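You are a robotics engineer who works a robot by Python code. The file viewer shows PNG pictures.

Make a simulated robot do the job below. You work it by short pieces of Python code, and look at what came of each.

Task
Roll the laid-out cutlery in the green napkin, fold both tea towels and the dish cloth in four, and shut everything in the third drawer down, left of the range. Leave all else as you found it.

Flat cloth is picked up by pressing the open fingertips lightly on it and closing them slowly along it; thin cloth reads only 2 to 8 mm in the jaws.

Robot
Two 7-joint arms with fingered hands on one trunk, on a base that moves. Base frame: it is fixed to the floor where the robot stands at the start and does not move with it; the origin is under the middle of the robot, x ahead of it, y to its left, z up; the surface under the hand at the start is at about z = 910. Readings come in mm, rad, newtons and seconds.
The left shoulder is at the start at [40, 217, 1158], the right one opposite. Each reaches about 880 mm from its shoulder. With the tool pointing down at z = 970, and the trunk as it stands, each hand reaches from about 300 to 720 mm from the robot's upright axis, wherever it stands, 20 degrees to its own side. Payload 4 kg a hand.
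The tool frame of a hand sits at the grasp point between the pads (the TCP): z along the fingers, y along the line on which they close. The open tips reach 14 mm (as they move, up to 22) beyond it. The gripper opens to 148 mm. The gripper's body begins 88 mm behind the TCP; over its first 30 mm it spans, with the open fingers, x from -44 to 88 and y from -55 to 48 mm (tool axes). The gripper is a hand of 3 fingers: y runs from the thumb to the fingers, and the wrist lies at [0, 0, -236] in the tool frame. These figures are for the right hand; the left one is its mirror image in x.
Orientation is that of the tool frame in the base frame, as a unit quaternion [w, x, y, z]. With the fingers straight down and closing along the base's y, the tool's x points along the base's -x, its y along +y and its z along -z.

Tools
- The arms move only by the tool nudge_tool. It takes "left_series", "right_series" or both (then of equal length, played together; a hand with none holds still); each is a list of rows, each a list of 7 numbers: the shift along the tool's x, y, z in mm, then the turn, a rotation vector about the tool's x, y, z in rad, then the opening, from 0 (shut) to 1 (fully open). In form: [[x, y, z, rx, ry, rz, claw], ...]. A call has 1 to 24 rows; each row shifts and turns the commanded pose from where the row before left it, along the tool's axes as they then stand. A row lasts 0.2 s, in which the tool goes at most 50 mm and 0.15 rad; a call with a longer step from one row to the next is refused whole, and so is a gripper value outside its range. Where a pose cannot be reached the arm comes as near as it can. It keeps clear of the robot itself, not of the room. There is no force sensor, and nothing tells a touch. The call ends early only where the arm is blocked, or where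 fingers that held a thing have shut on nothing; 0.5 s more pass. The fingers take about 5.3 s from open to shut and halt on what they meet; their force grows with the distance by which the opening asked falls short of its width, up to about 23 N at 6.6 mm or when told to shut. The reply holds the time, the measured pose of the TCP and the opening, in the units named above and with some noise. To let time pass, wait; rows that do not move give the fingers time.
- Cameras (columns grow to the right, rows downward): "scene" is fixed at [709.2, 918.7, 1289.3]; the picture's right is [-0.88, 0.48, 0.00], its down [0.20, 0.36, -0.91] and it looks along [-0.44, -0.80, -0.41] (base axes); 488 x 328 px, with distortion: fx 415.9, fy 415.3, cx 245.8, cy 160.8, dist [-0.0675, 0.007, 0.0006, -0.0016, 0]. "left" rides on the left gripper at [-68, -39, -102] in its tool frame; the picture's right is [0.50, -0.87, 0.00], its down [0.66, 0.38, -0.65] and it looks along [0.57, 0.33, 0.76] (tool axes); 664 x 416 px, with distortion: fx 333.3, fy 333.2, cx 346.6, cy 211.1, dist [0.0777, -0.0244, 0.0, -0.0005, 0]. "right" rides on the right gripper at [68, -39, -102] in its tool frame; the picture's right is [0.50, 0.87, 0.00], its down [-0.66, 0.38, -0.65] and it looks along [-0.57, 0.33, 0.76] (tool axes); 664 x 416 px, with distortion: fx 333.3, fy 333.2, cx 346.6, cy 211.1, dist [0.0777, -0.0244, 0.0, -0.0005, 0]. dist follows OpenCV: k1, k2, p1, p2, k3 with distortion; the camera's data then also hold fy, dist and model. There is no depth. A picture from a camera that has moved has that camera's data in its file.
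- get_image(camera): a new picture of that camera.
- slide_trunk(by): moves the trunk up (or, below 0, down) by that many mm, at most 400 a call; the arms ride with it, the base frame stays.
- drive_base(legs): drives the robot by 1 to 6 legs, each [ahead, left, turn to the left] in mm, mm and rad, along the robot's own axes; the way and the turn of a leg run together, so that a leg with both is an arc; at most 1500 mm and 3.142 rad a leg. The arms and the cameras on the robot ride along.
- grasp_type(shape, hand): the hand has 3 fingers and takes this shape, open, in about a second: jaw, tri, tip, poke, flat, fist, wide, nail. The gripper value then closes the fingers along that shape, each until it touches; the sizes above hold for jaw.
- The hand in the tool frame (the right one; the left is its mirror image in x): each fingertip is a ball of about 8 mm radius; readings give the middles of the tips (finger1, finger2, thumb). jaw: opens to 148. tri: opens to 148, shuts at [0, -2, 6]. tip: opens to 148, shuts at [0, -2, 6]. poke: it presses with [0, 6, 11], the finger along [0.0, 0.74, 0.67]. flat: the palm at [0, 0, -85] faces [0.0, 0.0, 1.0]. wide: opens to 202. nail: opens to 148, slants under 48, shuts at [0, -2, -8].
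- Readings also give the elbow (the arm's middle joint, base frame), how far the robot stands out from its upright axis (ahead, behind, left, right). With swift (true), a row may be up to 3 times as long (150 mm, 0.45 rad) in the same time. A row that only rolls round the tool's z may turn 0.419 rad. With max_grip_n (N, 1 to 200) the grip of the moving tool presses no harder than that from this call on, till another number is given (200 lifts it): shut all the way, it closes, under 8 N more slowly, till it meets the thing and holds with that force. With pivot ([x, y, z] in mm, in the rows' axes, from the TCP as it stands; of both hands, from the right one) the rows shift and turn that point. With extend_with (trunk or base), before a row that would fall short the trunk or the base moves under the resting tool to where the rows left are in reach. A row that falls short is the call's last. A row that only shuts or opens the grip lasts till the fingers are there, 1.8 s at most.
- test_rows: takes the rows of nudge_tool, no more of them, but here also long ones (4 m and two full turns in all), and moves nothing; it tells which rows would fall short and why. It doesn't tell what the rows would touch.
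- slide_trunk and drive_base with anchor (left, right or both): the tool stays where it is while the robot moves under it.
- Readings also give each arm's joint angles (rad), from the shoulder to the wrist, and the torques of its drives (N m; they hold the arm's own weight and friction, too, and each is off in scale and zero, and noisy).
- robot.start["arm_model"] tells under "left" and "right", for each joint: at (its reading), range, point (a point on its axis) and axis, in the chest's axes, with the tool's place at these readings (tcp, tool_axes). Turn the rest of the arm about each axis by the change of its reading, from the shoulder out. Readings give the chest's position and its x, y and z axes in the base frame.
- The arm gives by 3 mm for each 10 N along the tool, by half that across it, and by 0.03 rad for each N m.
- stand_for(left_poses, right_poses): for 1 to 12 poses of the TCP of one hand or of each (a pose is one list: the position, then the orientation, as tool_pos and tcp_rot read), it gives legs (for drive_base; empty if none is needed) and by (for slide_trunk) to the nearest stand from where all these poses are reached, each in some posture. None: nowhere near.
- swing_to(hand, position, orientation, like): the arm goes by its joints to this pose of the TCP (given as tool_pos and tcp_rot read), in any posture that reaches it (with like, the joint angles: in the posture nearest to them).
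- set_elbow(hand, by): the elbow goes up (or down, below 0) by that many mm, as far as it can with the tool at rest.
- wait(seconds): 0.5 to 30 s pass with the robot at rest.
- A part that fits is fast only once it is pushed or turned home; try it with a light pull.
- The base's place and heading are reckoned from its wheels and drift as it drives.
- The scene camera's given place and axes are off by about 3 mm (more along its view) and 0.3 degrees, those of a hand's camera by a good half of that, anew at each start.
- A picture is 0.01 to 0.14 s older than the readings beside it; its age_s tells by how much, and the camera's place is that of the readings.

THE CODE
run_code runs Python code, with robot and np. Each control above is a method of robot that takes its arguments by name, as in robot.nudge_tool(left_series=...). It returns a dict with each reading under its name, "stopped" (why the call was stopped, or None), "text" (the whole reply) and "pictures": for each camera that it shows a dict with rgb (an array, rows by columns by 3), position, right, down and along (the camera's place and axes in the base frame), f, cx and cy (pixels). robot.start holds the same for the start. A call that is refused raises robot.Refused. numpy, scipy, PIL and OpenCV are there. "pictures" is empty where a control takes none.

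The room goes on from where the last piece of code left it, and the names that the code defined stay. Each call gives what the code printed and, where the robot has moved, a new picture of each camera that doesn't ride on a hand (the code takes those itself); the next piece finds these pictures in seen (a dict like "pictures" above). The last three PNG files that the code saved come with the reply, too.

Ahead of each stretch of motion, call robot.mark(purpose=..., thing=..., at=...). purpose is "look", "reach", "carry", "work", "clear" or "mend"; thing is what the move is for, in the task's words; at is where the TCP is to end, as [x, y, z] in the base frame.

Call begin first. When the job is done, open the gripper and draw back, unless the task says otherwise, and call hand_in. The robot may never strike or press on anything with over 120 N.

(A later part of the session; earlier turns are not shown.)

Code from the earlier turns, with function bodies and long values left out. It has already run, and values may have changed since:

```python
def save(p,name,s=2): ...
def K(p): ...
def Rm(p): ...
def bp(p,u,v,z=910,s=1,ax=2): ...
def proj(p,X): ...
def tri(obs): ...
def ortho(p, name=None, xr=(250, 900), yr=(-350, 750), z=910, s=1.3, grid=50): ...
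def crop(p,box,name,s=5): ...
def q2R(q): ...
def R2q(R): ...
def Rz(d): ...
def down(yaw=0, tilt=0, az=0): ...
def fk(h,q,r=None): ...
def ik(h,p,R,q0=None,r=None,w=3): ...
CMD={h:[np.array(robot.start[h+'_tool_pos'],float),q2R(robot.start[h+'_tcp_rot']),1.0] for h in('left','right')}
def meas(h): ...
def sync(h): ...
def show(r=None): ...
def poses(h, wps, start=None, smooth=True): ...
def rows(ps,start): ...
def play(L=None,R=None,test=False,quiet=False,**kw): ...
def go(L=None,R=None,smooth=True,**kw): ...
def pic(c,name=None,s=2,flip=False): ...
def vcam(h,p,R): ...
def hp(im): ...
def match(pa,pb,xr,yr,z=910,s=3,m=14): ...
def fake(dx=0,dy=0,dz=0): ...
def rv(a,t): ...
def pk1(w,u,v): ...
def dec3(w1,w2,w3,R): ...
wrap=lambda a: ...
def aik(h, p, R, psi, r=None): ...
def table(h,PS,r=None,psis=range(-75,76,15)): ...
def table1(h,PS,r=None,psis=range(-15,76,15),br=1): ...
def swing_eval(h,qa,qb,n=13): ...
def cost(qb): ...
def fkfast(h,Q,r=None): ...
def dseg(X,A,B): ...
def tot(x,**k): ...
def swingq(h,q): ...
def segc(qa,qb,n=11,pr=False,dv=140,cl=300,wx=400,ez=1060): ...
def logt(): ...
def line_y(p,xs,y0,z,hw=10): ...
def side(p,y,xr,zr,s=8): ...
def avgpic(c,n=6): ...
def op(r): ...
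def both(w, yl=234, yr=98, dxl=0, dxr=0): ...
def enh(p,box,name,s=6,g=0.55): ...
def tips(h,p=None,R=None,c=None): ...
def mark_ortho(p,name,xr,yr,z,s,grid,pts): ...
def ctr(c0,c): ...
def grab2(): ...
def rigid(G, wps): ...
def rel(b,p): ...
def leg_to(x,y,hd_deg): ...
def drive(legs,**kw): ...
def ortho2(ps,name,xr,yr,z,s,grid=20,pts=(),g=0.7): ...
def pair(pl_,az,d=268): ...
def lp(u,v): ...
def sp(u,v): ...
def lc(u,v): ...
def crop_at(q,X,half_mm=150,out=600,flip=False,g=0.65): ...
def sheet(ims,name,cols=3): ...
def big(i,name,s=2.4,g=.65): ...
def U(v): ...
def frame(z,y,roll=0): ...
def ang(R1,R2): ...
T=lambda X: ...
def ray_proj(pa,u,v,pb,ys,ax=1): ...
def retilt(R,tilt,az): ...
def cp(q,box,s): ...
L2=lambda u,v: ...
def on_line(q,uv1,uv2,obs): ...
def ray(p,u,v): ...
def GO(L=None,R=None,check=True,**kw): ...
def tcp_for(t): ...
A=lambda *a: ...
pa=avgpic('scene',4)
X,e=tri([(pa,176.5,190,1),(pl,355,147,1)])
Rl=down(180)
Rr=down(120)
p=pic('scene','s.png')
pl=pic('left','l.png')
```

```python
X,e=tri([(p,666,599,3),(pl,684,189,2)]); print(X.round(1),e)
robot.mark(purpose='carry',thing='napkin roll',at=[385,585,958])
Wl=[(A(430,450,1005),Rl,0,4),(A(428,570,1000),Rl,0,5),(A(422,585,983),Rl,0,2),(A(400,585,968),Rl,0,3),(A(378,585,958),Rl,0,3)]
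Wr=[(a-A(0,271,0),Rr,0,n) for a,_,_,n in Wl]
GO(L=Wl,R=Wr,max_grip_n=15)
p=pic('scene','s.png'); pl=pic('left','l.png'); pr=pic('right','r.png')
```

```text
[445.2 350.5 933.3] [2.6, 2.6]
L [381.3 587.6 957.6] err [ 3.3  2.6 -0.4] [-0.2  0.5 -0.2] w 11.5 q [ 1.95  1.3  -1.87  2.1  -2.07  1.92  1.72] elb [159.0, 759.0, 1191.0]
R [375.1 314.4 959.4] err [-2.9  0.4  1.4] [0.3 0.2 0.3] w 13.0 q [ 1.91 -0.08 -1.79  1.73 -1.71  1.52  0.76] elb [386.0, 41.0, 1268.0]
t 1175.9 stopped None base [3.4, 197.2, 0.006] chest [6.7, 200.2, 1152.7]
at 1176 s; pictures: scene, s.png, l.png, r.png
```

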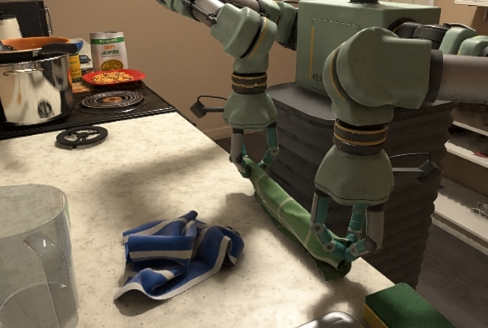

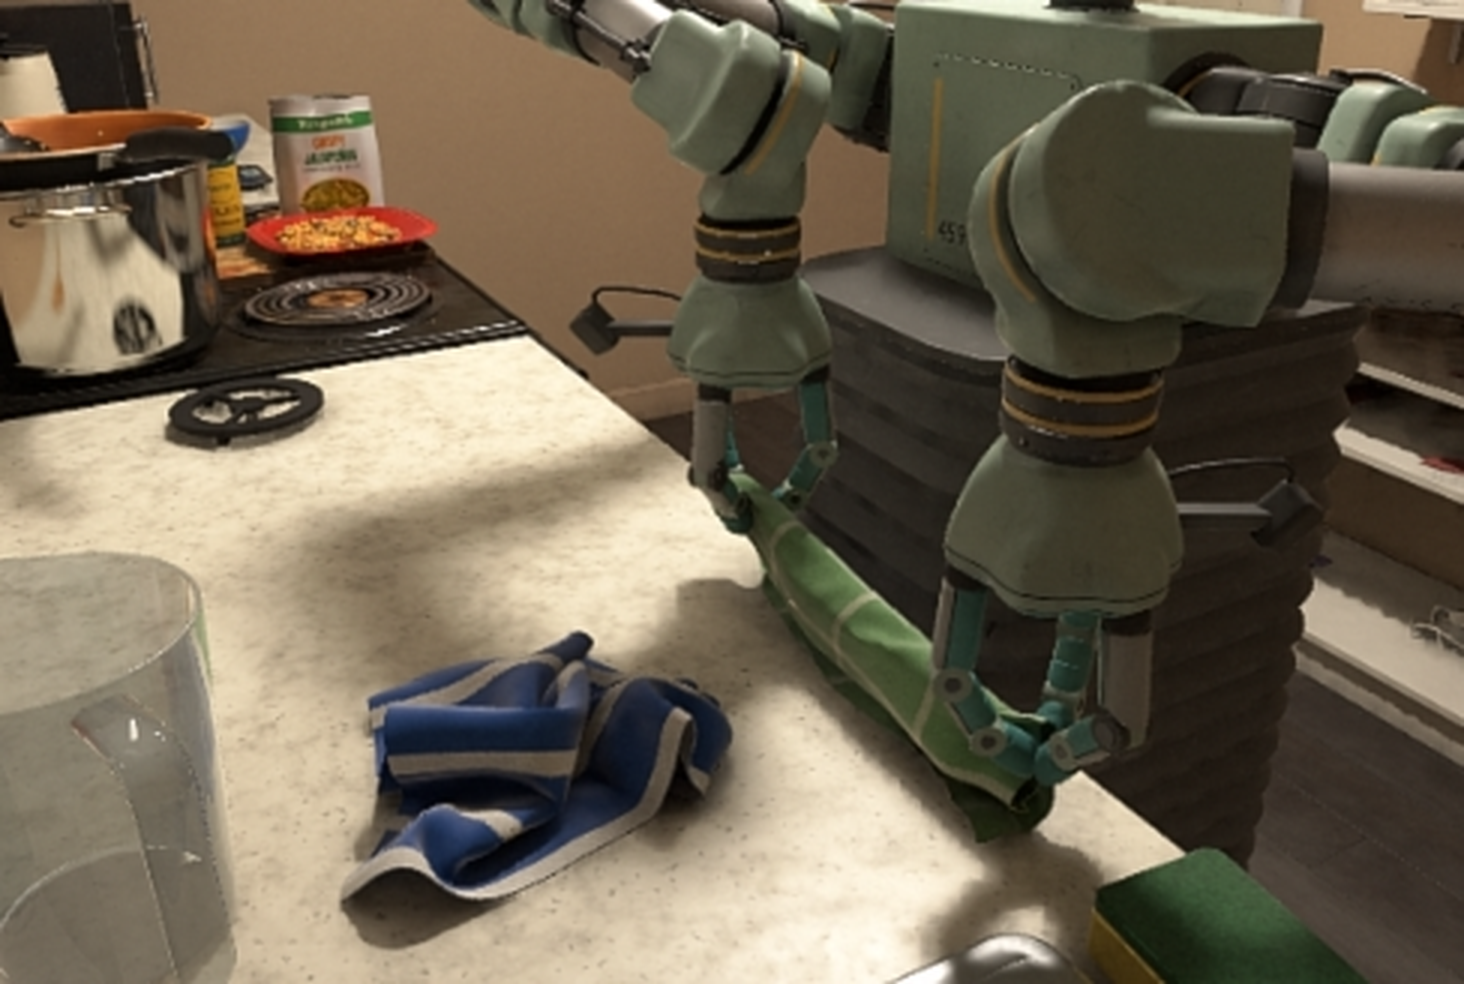

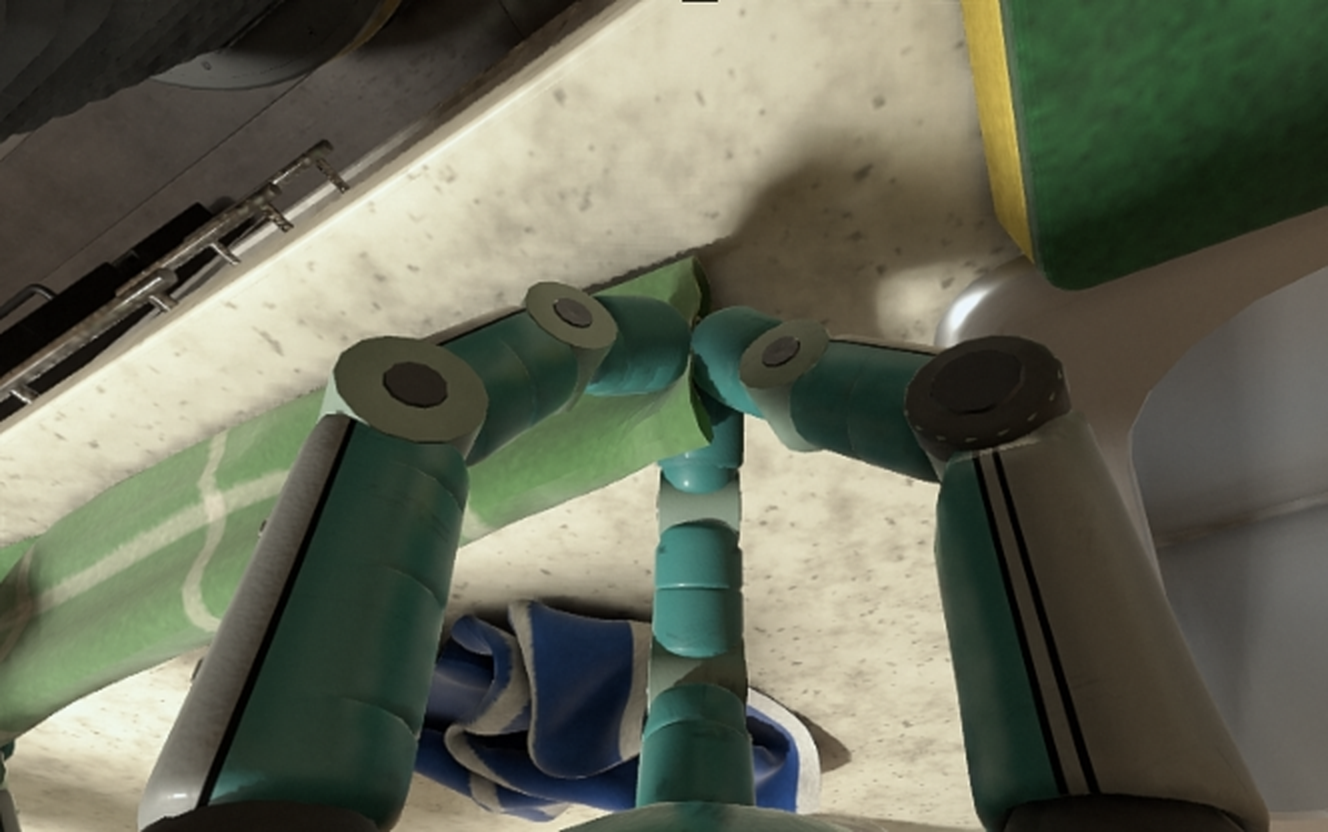

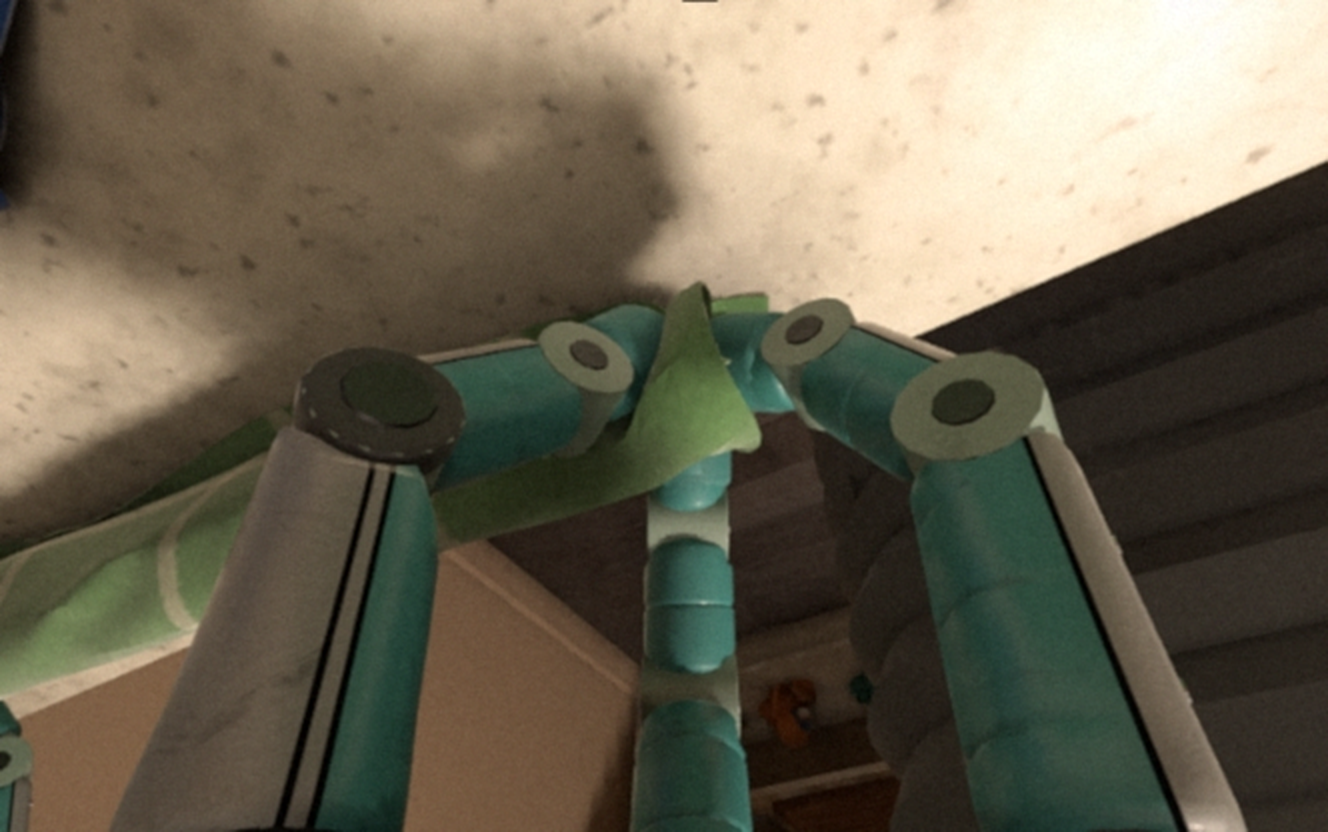

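```python
Wl=[(A(372,584,946),Rl,0,2),(A(377,584,937),Rl,0,2),(A(386,583,930),Rl,0,2)]
Wr=[(a-A(-5,268,0),Rr,0,n) for a,_,_,n in Wl]
GO(L=Wl,R=Wr,max_grip_n=15)
p=pic('scene','s.png'); pl=pic('left','l.png'); pr=pic('right','r.png')
```

```text
L [388.5 584.3 930.1] err [2.5 1.3 0.1] [-0.2  0.5 -0.2] w 11.5 q [ 1.87  1.28 -1.88  2.09 -2.08  1.83  1.77] elb [168.0, 757.0, 1183.0]
R [388.4 314.  931.6] err [-2.6 -1.   1.6] [0.3 0.2 0.3] w 13.0 q [ 1.86 -0.09 -1.84  1.7  -1.74  1.48  0.74] elb [392.0, 42.0, 1249.0]
t 1178.4 stopped None base [3.4, 197.2, 0.006] chest [6.7, 200.1, 1152.7]
at 1179 s; pictures: scene, s.png, l.png, r.png
```

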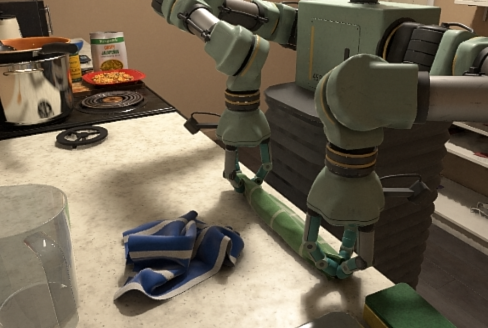

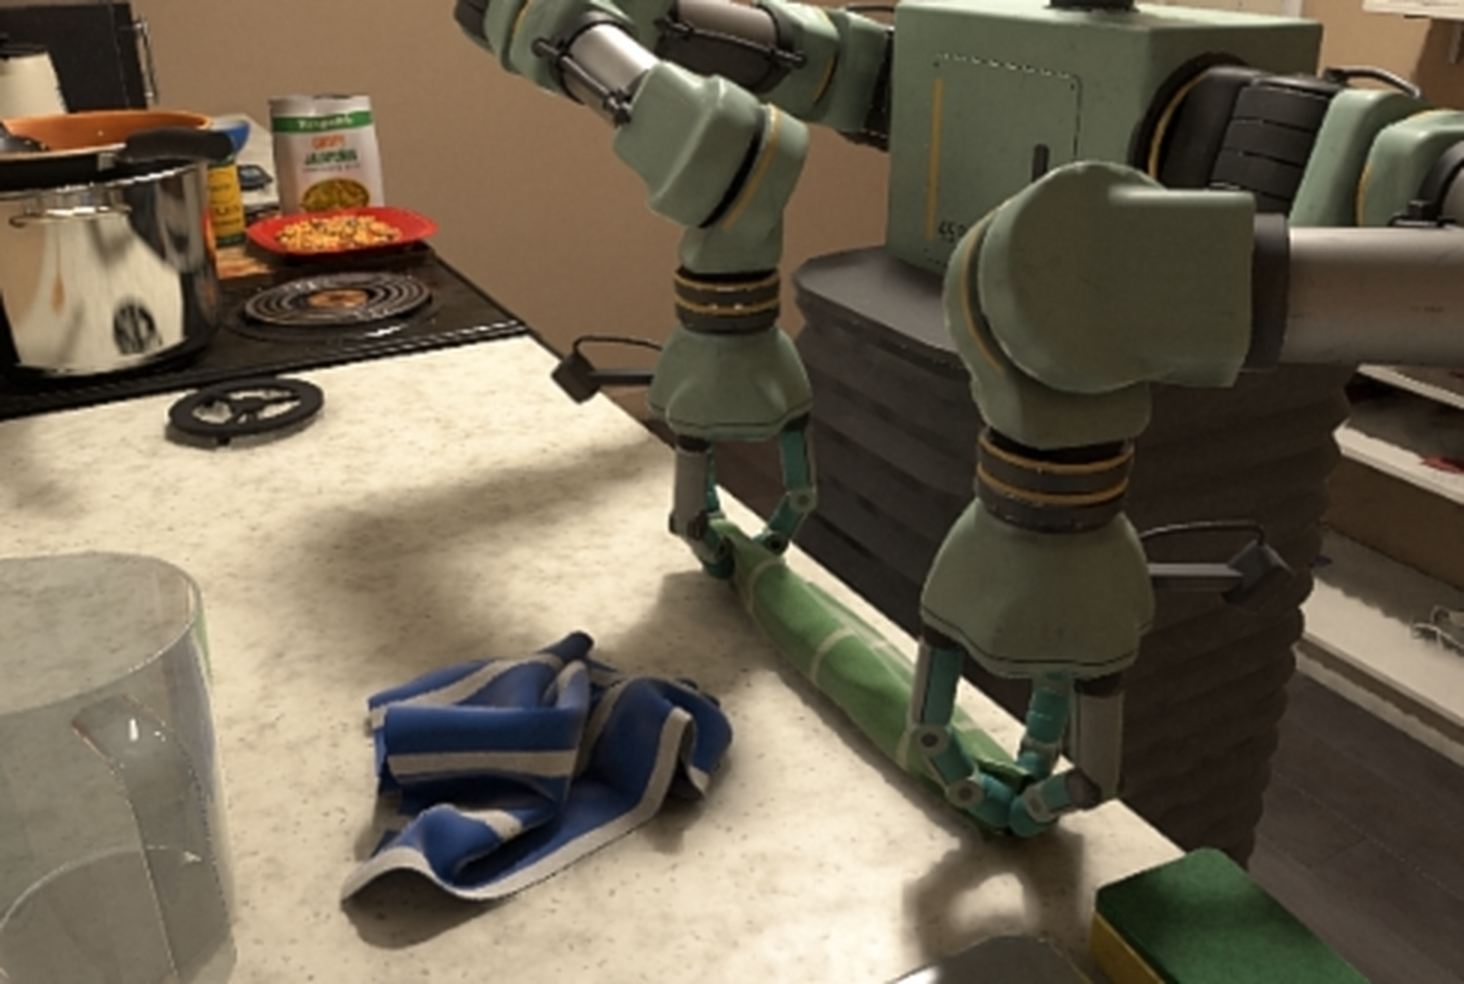

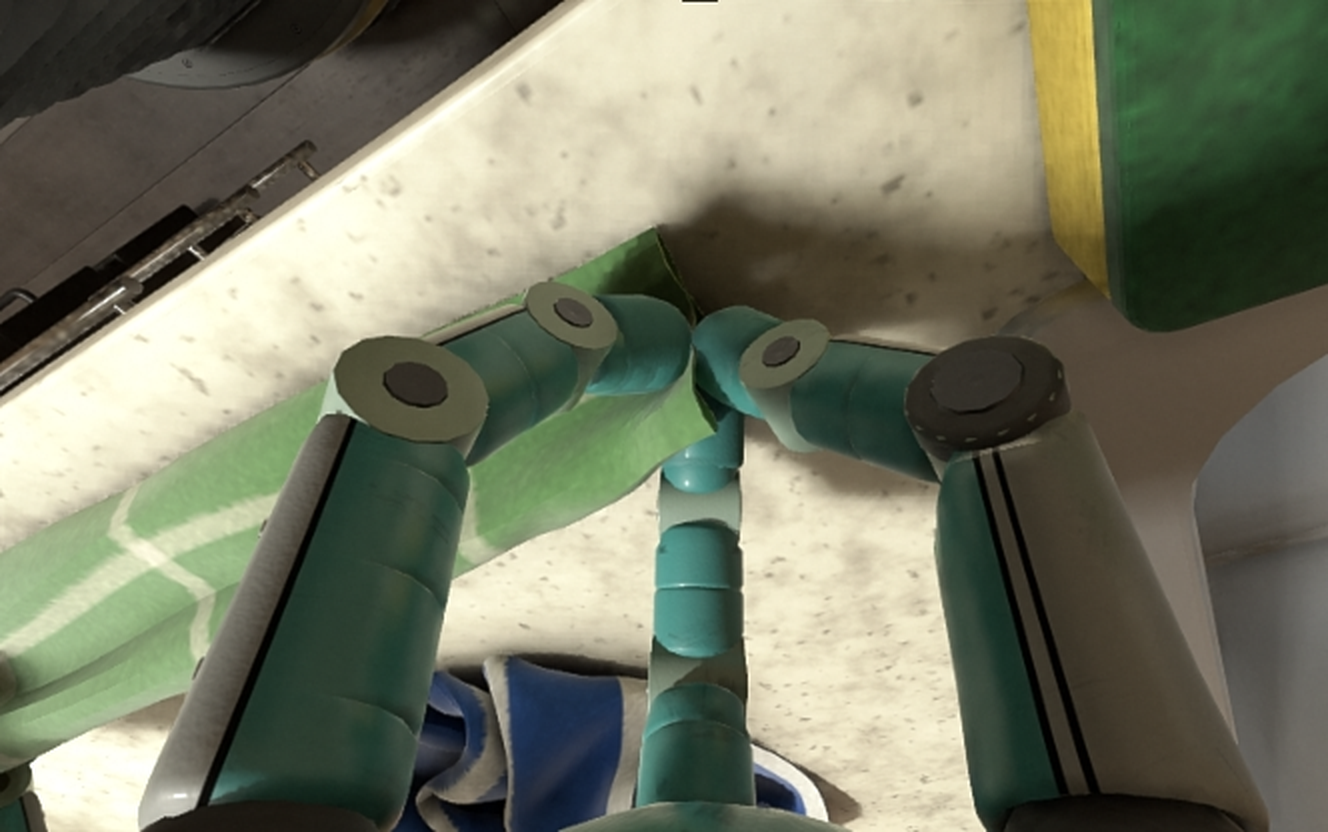

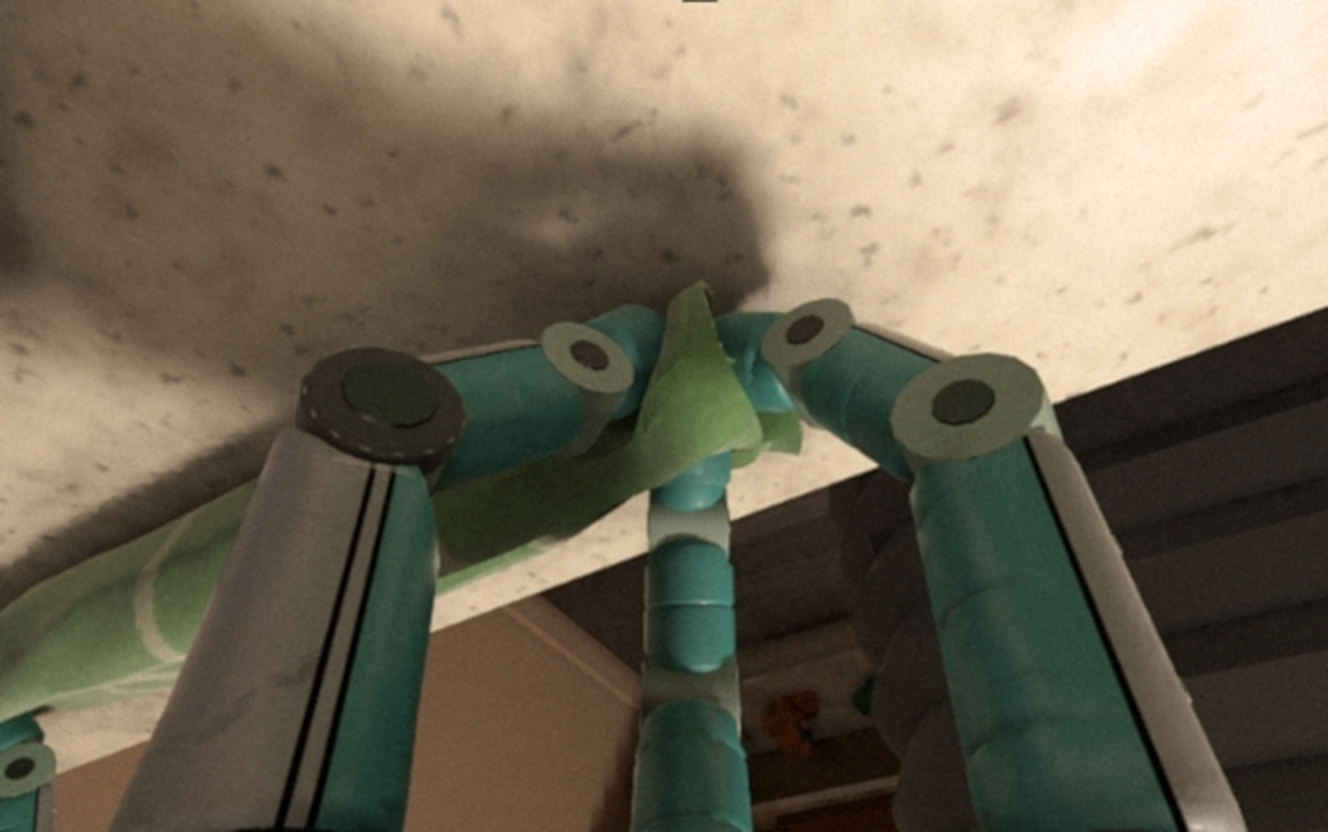

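```python
robot.mark(purpose='clear',thing='napkin roll',at=[430,575,1040])
GO(L=[(None,None,.36,8)],R=[(None,None,.36,8)],smooth=False)
GO(L=[(A(386,585,965),Rl,.36,3),(A(420,580,1040),down(150),.36,5)],R=[(A(391,313,965),Rr,.36,3),(A(420,320,1040),down(90),.36,5)])
p=pic('scene','s.png'); pl=pic('left','l.png'); pr=pic('right','r.png')
```

```text
L [388.6 584.4 930. ] err [2.6 1.4 0. ] [-0.2  0.5 -0.2] w 52.6 q [ 1.87  1.28 -1.88  2.09 -2.08  1.83  1.77] elb [168.0, 757.0, 1183.0]
R [388.4 313.9 931.5] err [-2.6 -1.1  1.5] [0.3 0.2 0.3] w 51.8 q [ 1.86 -0.09 -1.84  1.7  -1.74  1.48  0.74] elb [392.0, 42.0, 1249.0]
t 1181.7 stopped None base [3.4, 197.2, 0.006] chest [6.8, 200.2, 1152.7]
L [ 423.3  581.6 1039.8] err [ 3.3  1.6 -0.2] [-0.4  0.7 -0.4] w 52.8 q [ 2.15  1.15 -1.92  1.88 -1.99  2.08  1.04] elb [192.0, 736.0, 1240.0]
R [ 417.8  319.  1041.7] err [-2.2 -1.   1.7] [ 0.2 -0.1  0.6] w 52.1 q [ 2.04 -0.08 -1.74  1.51 -1.6   1.68  0.99] elb [368.0, 40.0, 1311.0]
t 1184.1 stopped None base [3.4, 197.2, 0.006] chest [7.0, 200.0, 1152.1]
at 1184 s; pictures: scene, s.png, l.png, r.png
```

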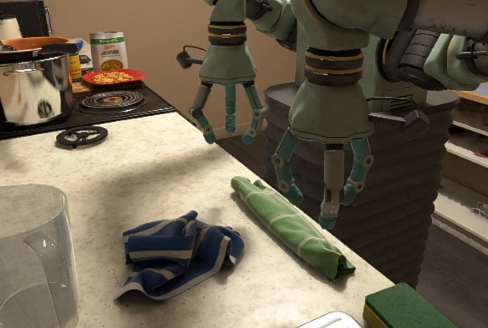

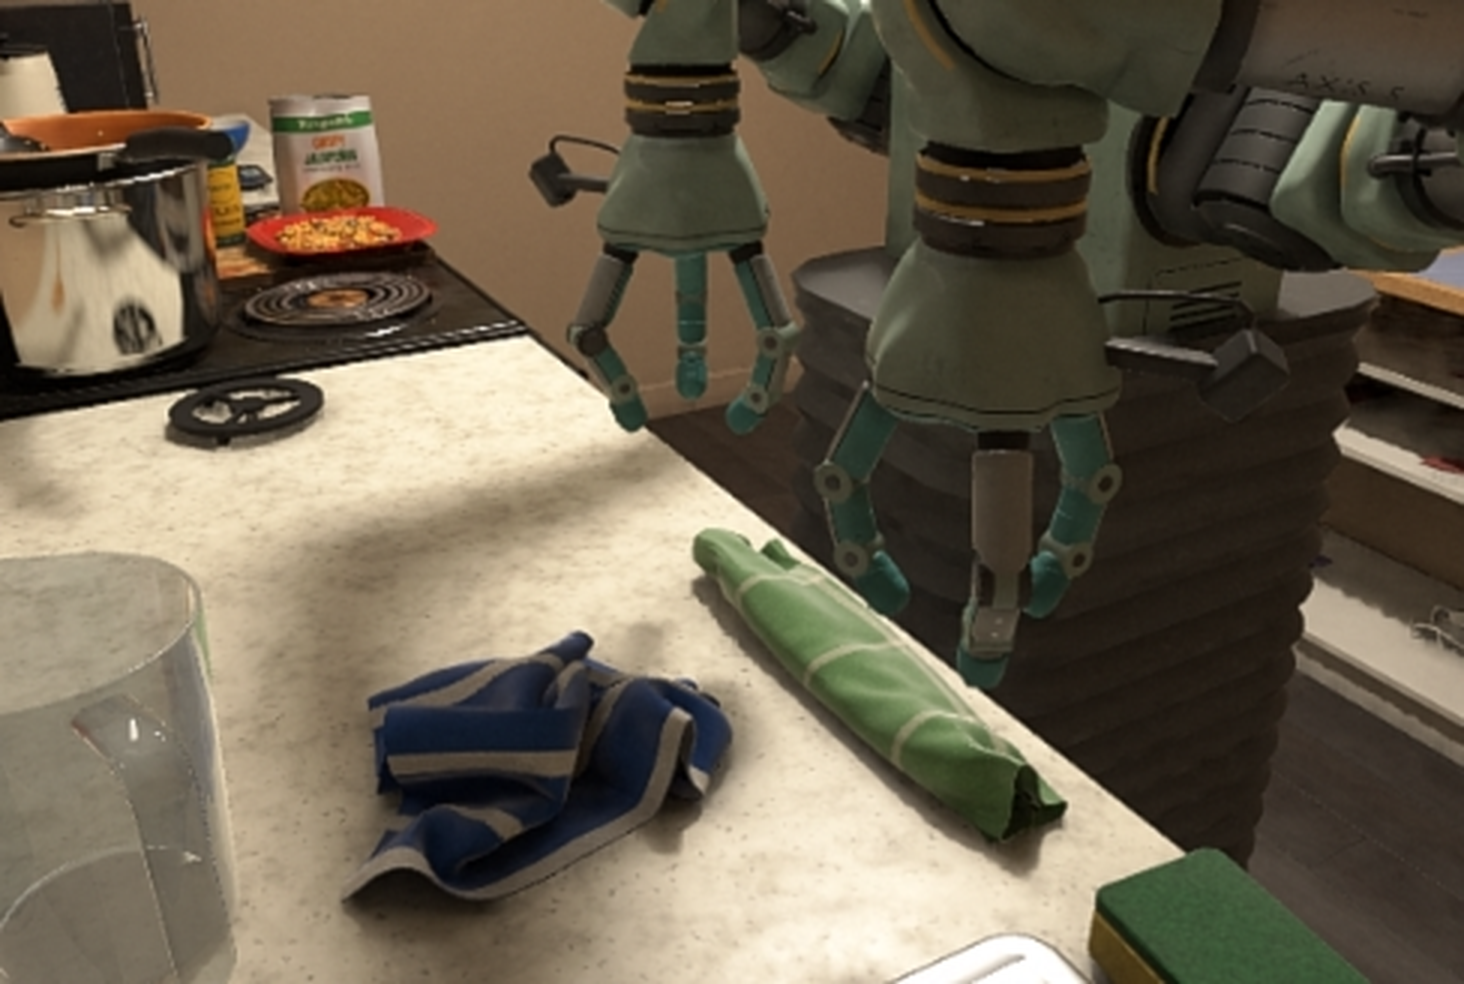

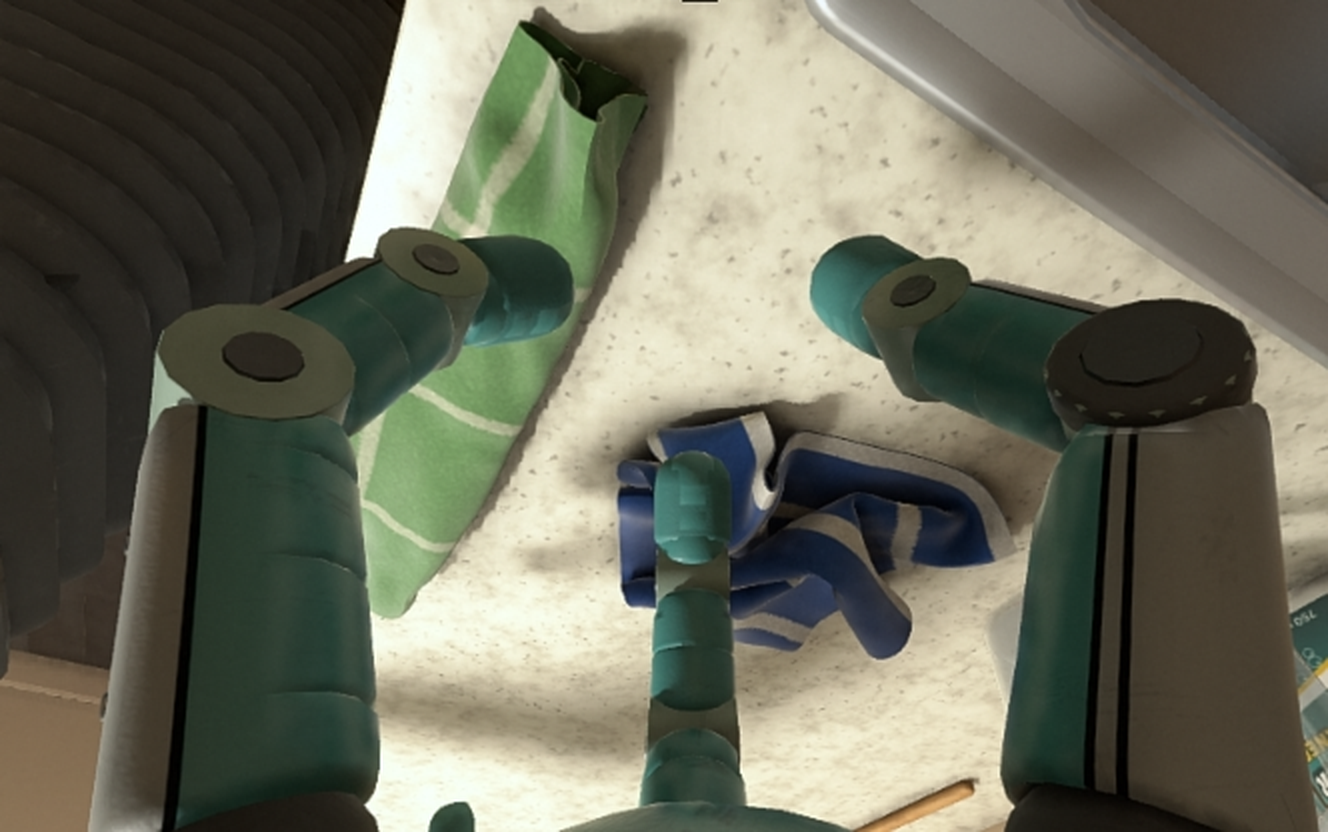

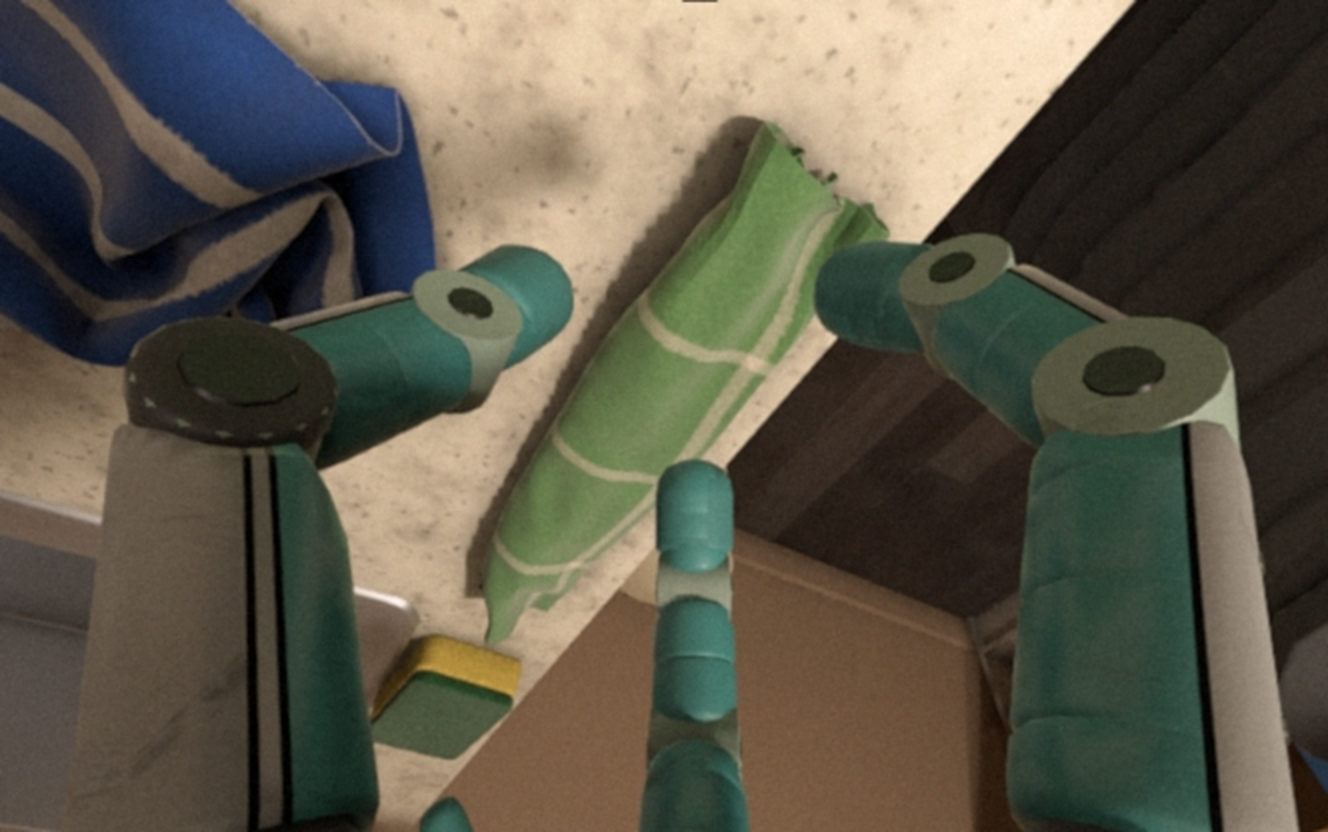

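```python
pa=avgpic('scene',4); pla=avgpic('left',3)
enh(pa,(105,200,255,315),'e.png',9,0.6)
enh(pla,(295,190,520,340),'e2.png',6,0.55)
ortho2([pla,pr],'o.png',(330,730),(270,640),925,2.5)
```

```text
at 1184 s; pictures: e.png, e2.png, o.png
```

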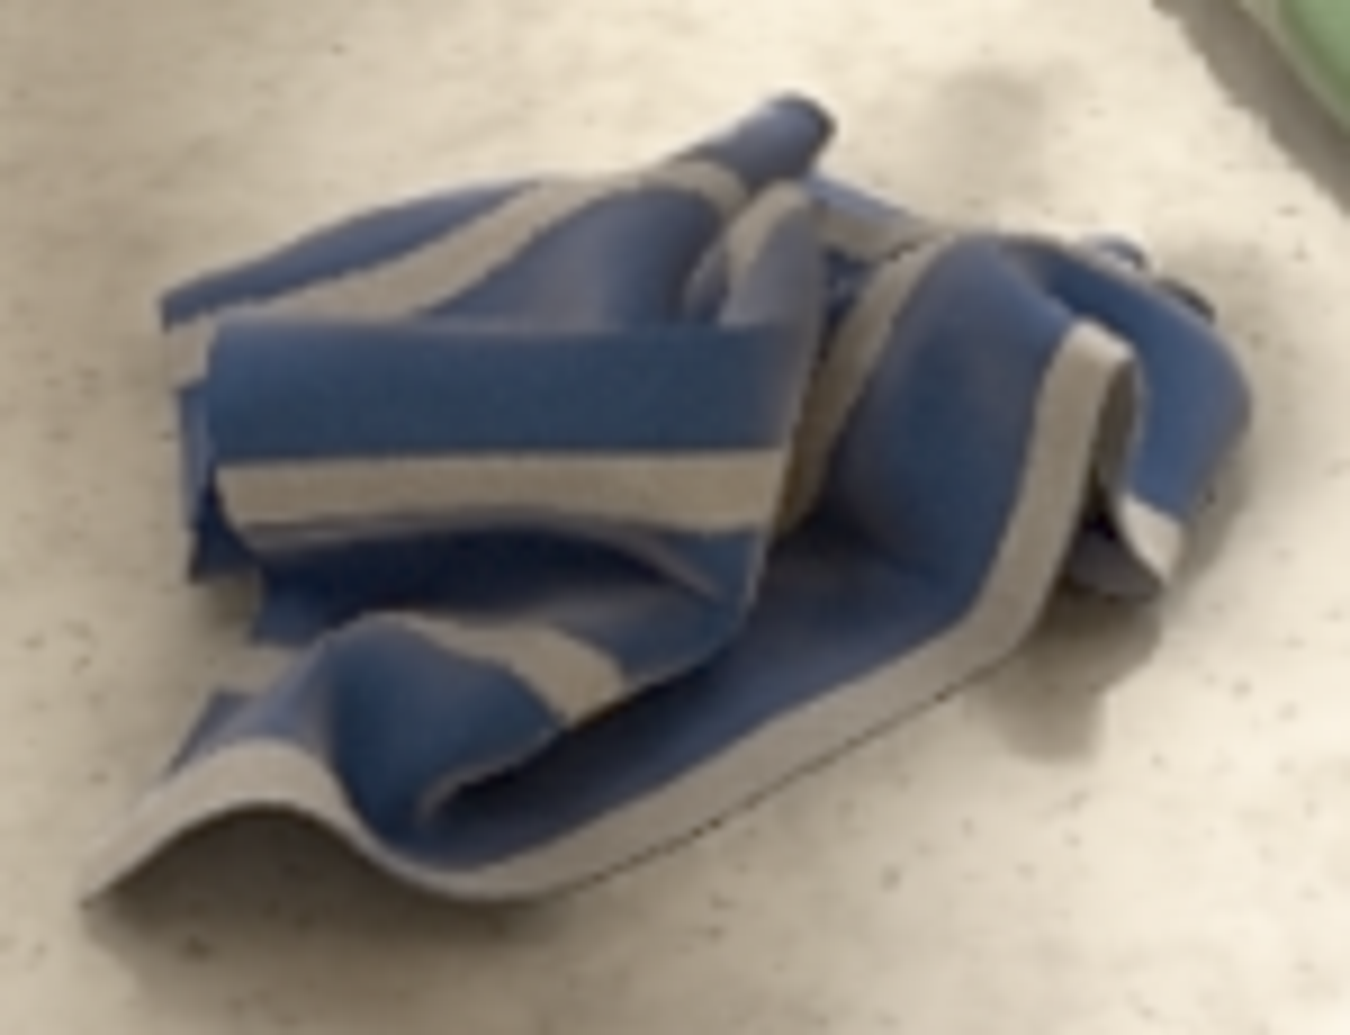

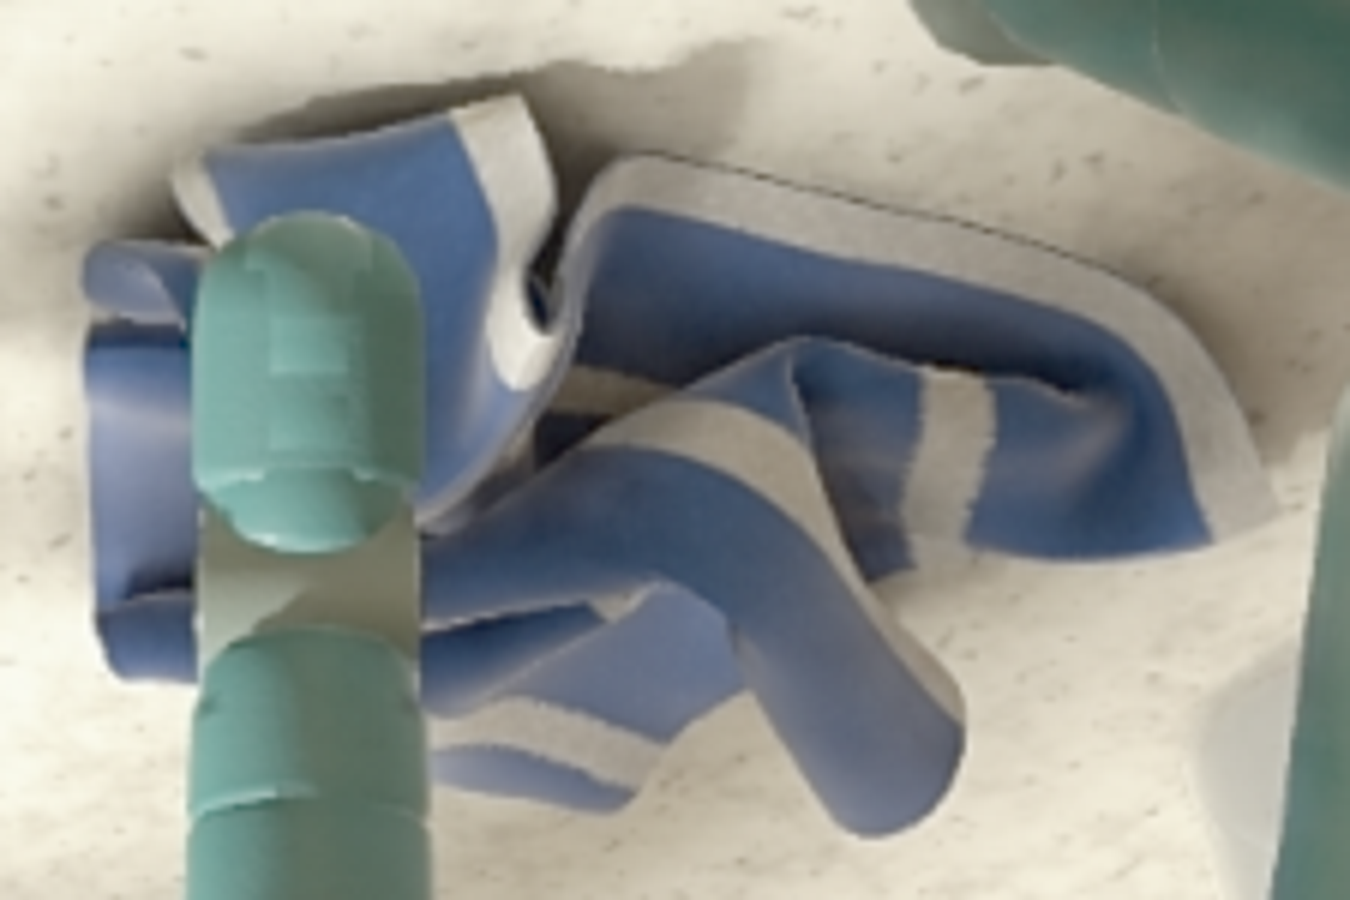

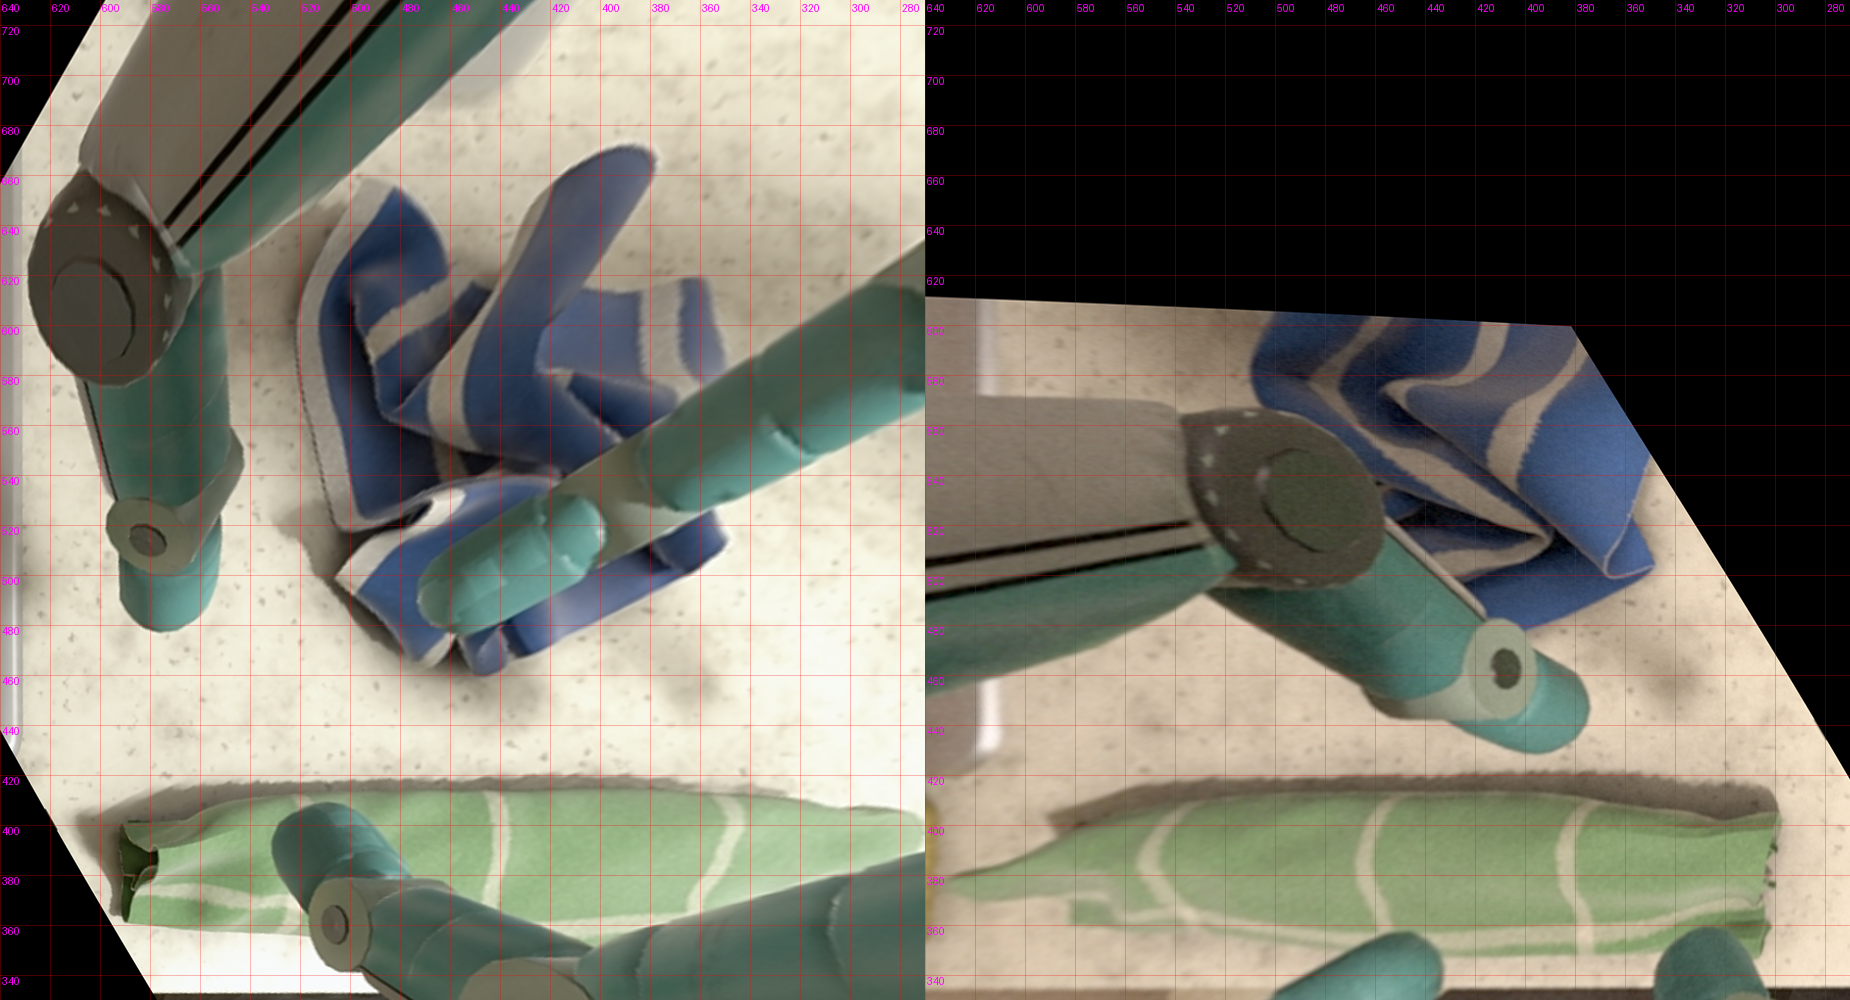

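```python
fs=cp(pa,(105,200),9); fl=cp(pla,(295,190),6)
for n,a,b in [('C1',(85,905),(1280,512)),('C2',(1165,582),(520,95)),('ridge',(1120,360),(545,335)),('arch',(270,800),(1185,325)),('valley',(1010,652),(630,155))]:
    X,e=tri([fs(*a),fl(*b)]); print(n,X.round(1),e)
```

```text
C1 [662.5 492.8 920.1] [1.8, 1.8]
C2 [499.9 505.5 922.3] [0.9, 0.9]
ridge [504.3 500.2 962.2] [1.3, 1.3]
arch [631.6 502.1 918.3] [12.0, 12.0]
valley [524.1 499.8 914.9] [1.5, 1.5]
at 1184 s; pictures: none, as the robot has not moved
```

```python
robot.mark(purpose='reach',thing='dish cloth, far corner',at=[640,496,990])
drive([leg_to(0,425,0)],anchor='both')
CMD['left'][2]=.36; CMD['right'][2]=.36
Rl=down(156)
GO(L=[(A(540,540,1040),Rl,.3,4),(A(630,498,1000),Rl,.25,4)],R=[(A(430,335,1040),down(60),.3,8)])
p=pic('scene','s.png'); pl=pic('left','l.png'); pr=pic('right','r.png')
```

```text
L [ 422.7  577.3 1040.1] err [0. 0. 0.] [0. 0. 0.] w 52.8 q [ 1.95  0.67 -1.66  2.   -1.85  1.93  1.74] elb [324.0, 841.0, 1265.0]
R [ 417.7  314.7 1041.7] err [0. 0. 0.] [0. 0. 0.] w 52.3 q [ 2.1   0.52 -1.84  1.98 -1.66  1.68  0.85] elb [329.0, 49.0, 1314.0]
t 1189.4 stopped None base [-0.0, 426.1, 0.001] chest [4.1, 421.9, 1152.7]
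L [630.4 499.1 999.6] err [ 0.4  1.1 -0.4] [-0.1 -0.1 -0. ] w 36.0 q [ 1.8   0.15 -1.8   0.89 -1.88  1.9   1.27] elb [397.0, 662.0, 1232.0]
R [ 430.1  336.1 1039.9] err [ 0.1  1.1 -0.1] [ 0.2  0.3 -0.1] w 44.6 q [ 2.07  0.46 -1.81  1.92 -1.67  1.7   1.38] elb [342.0, 70.0, 1309.0]
t 1192.4 stopped None base [-0.0, 426.0, 0.001] chest [4.9, 421.7, 1152.7]
at 1192 s; pictures: scene, s.png, l.png, r.png
```

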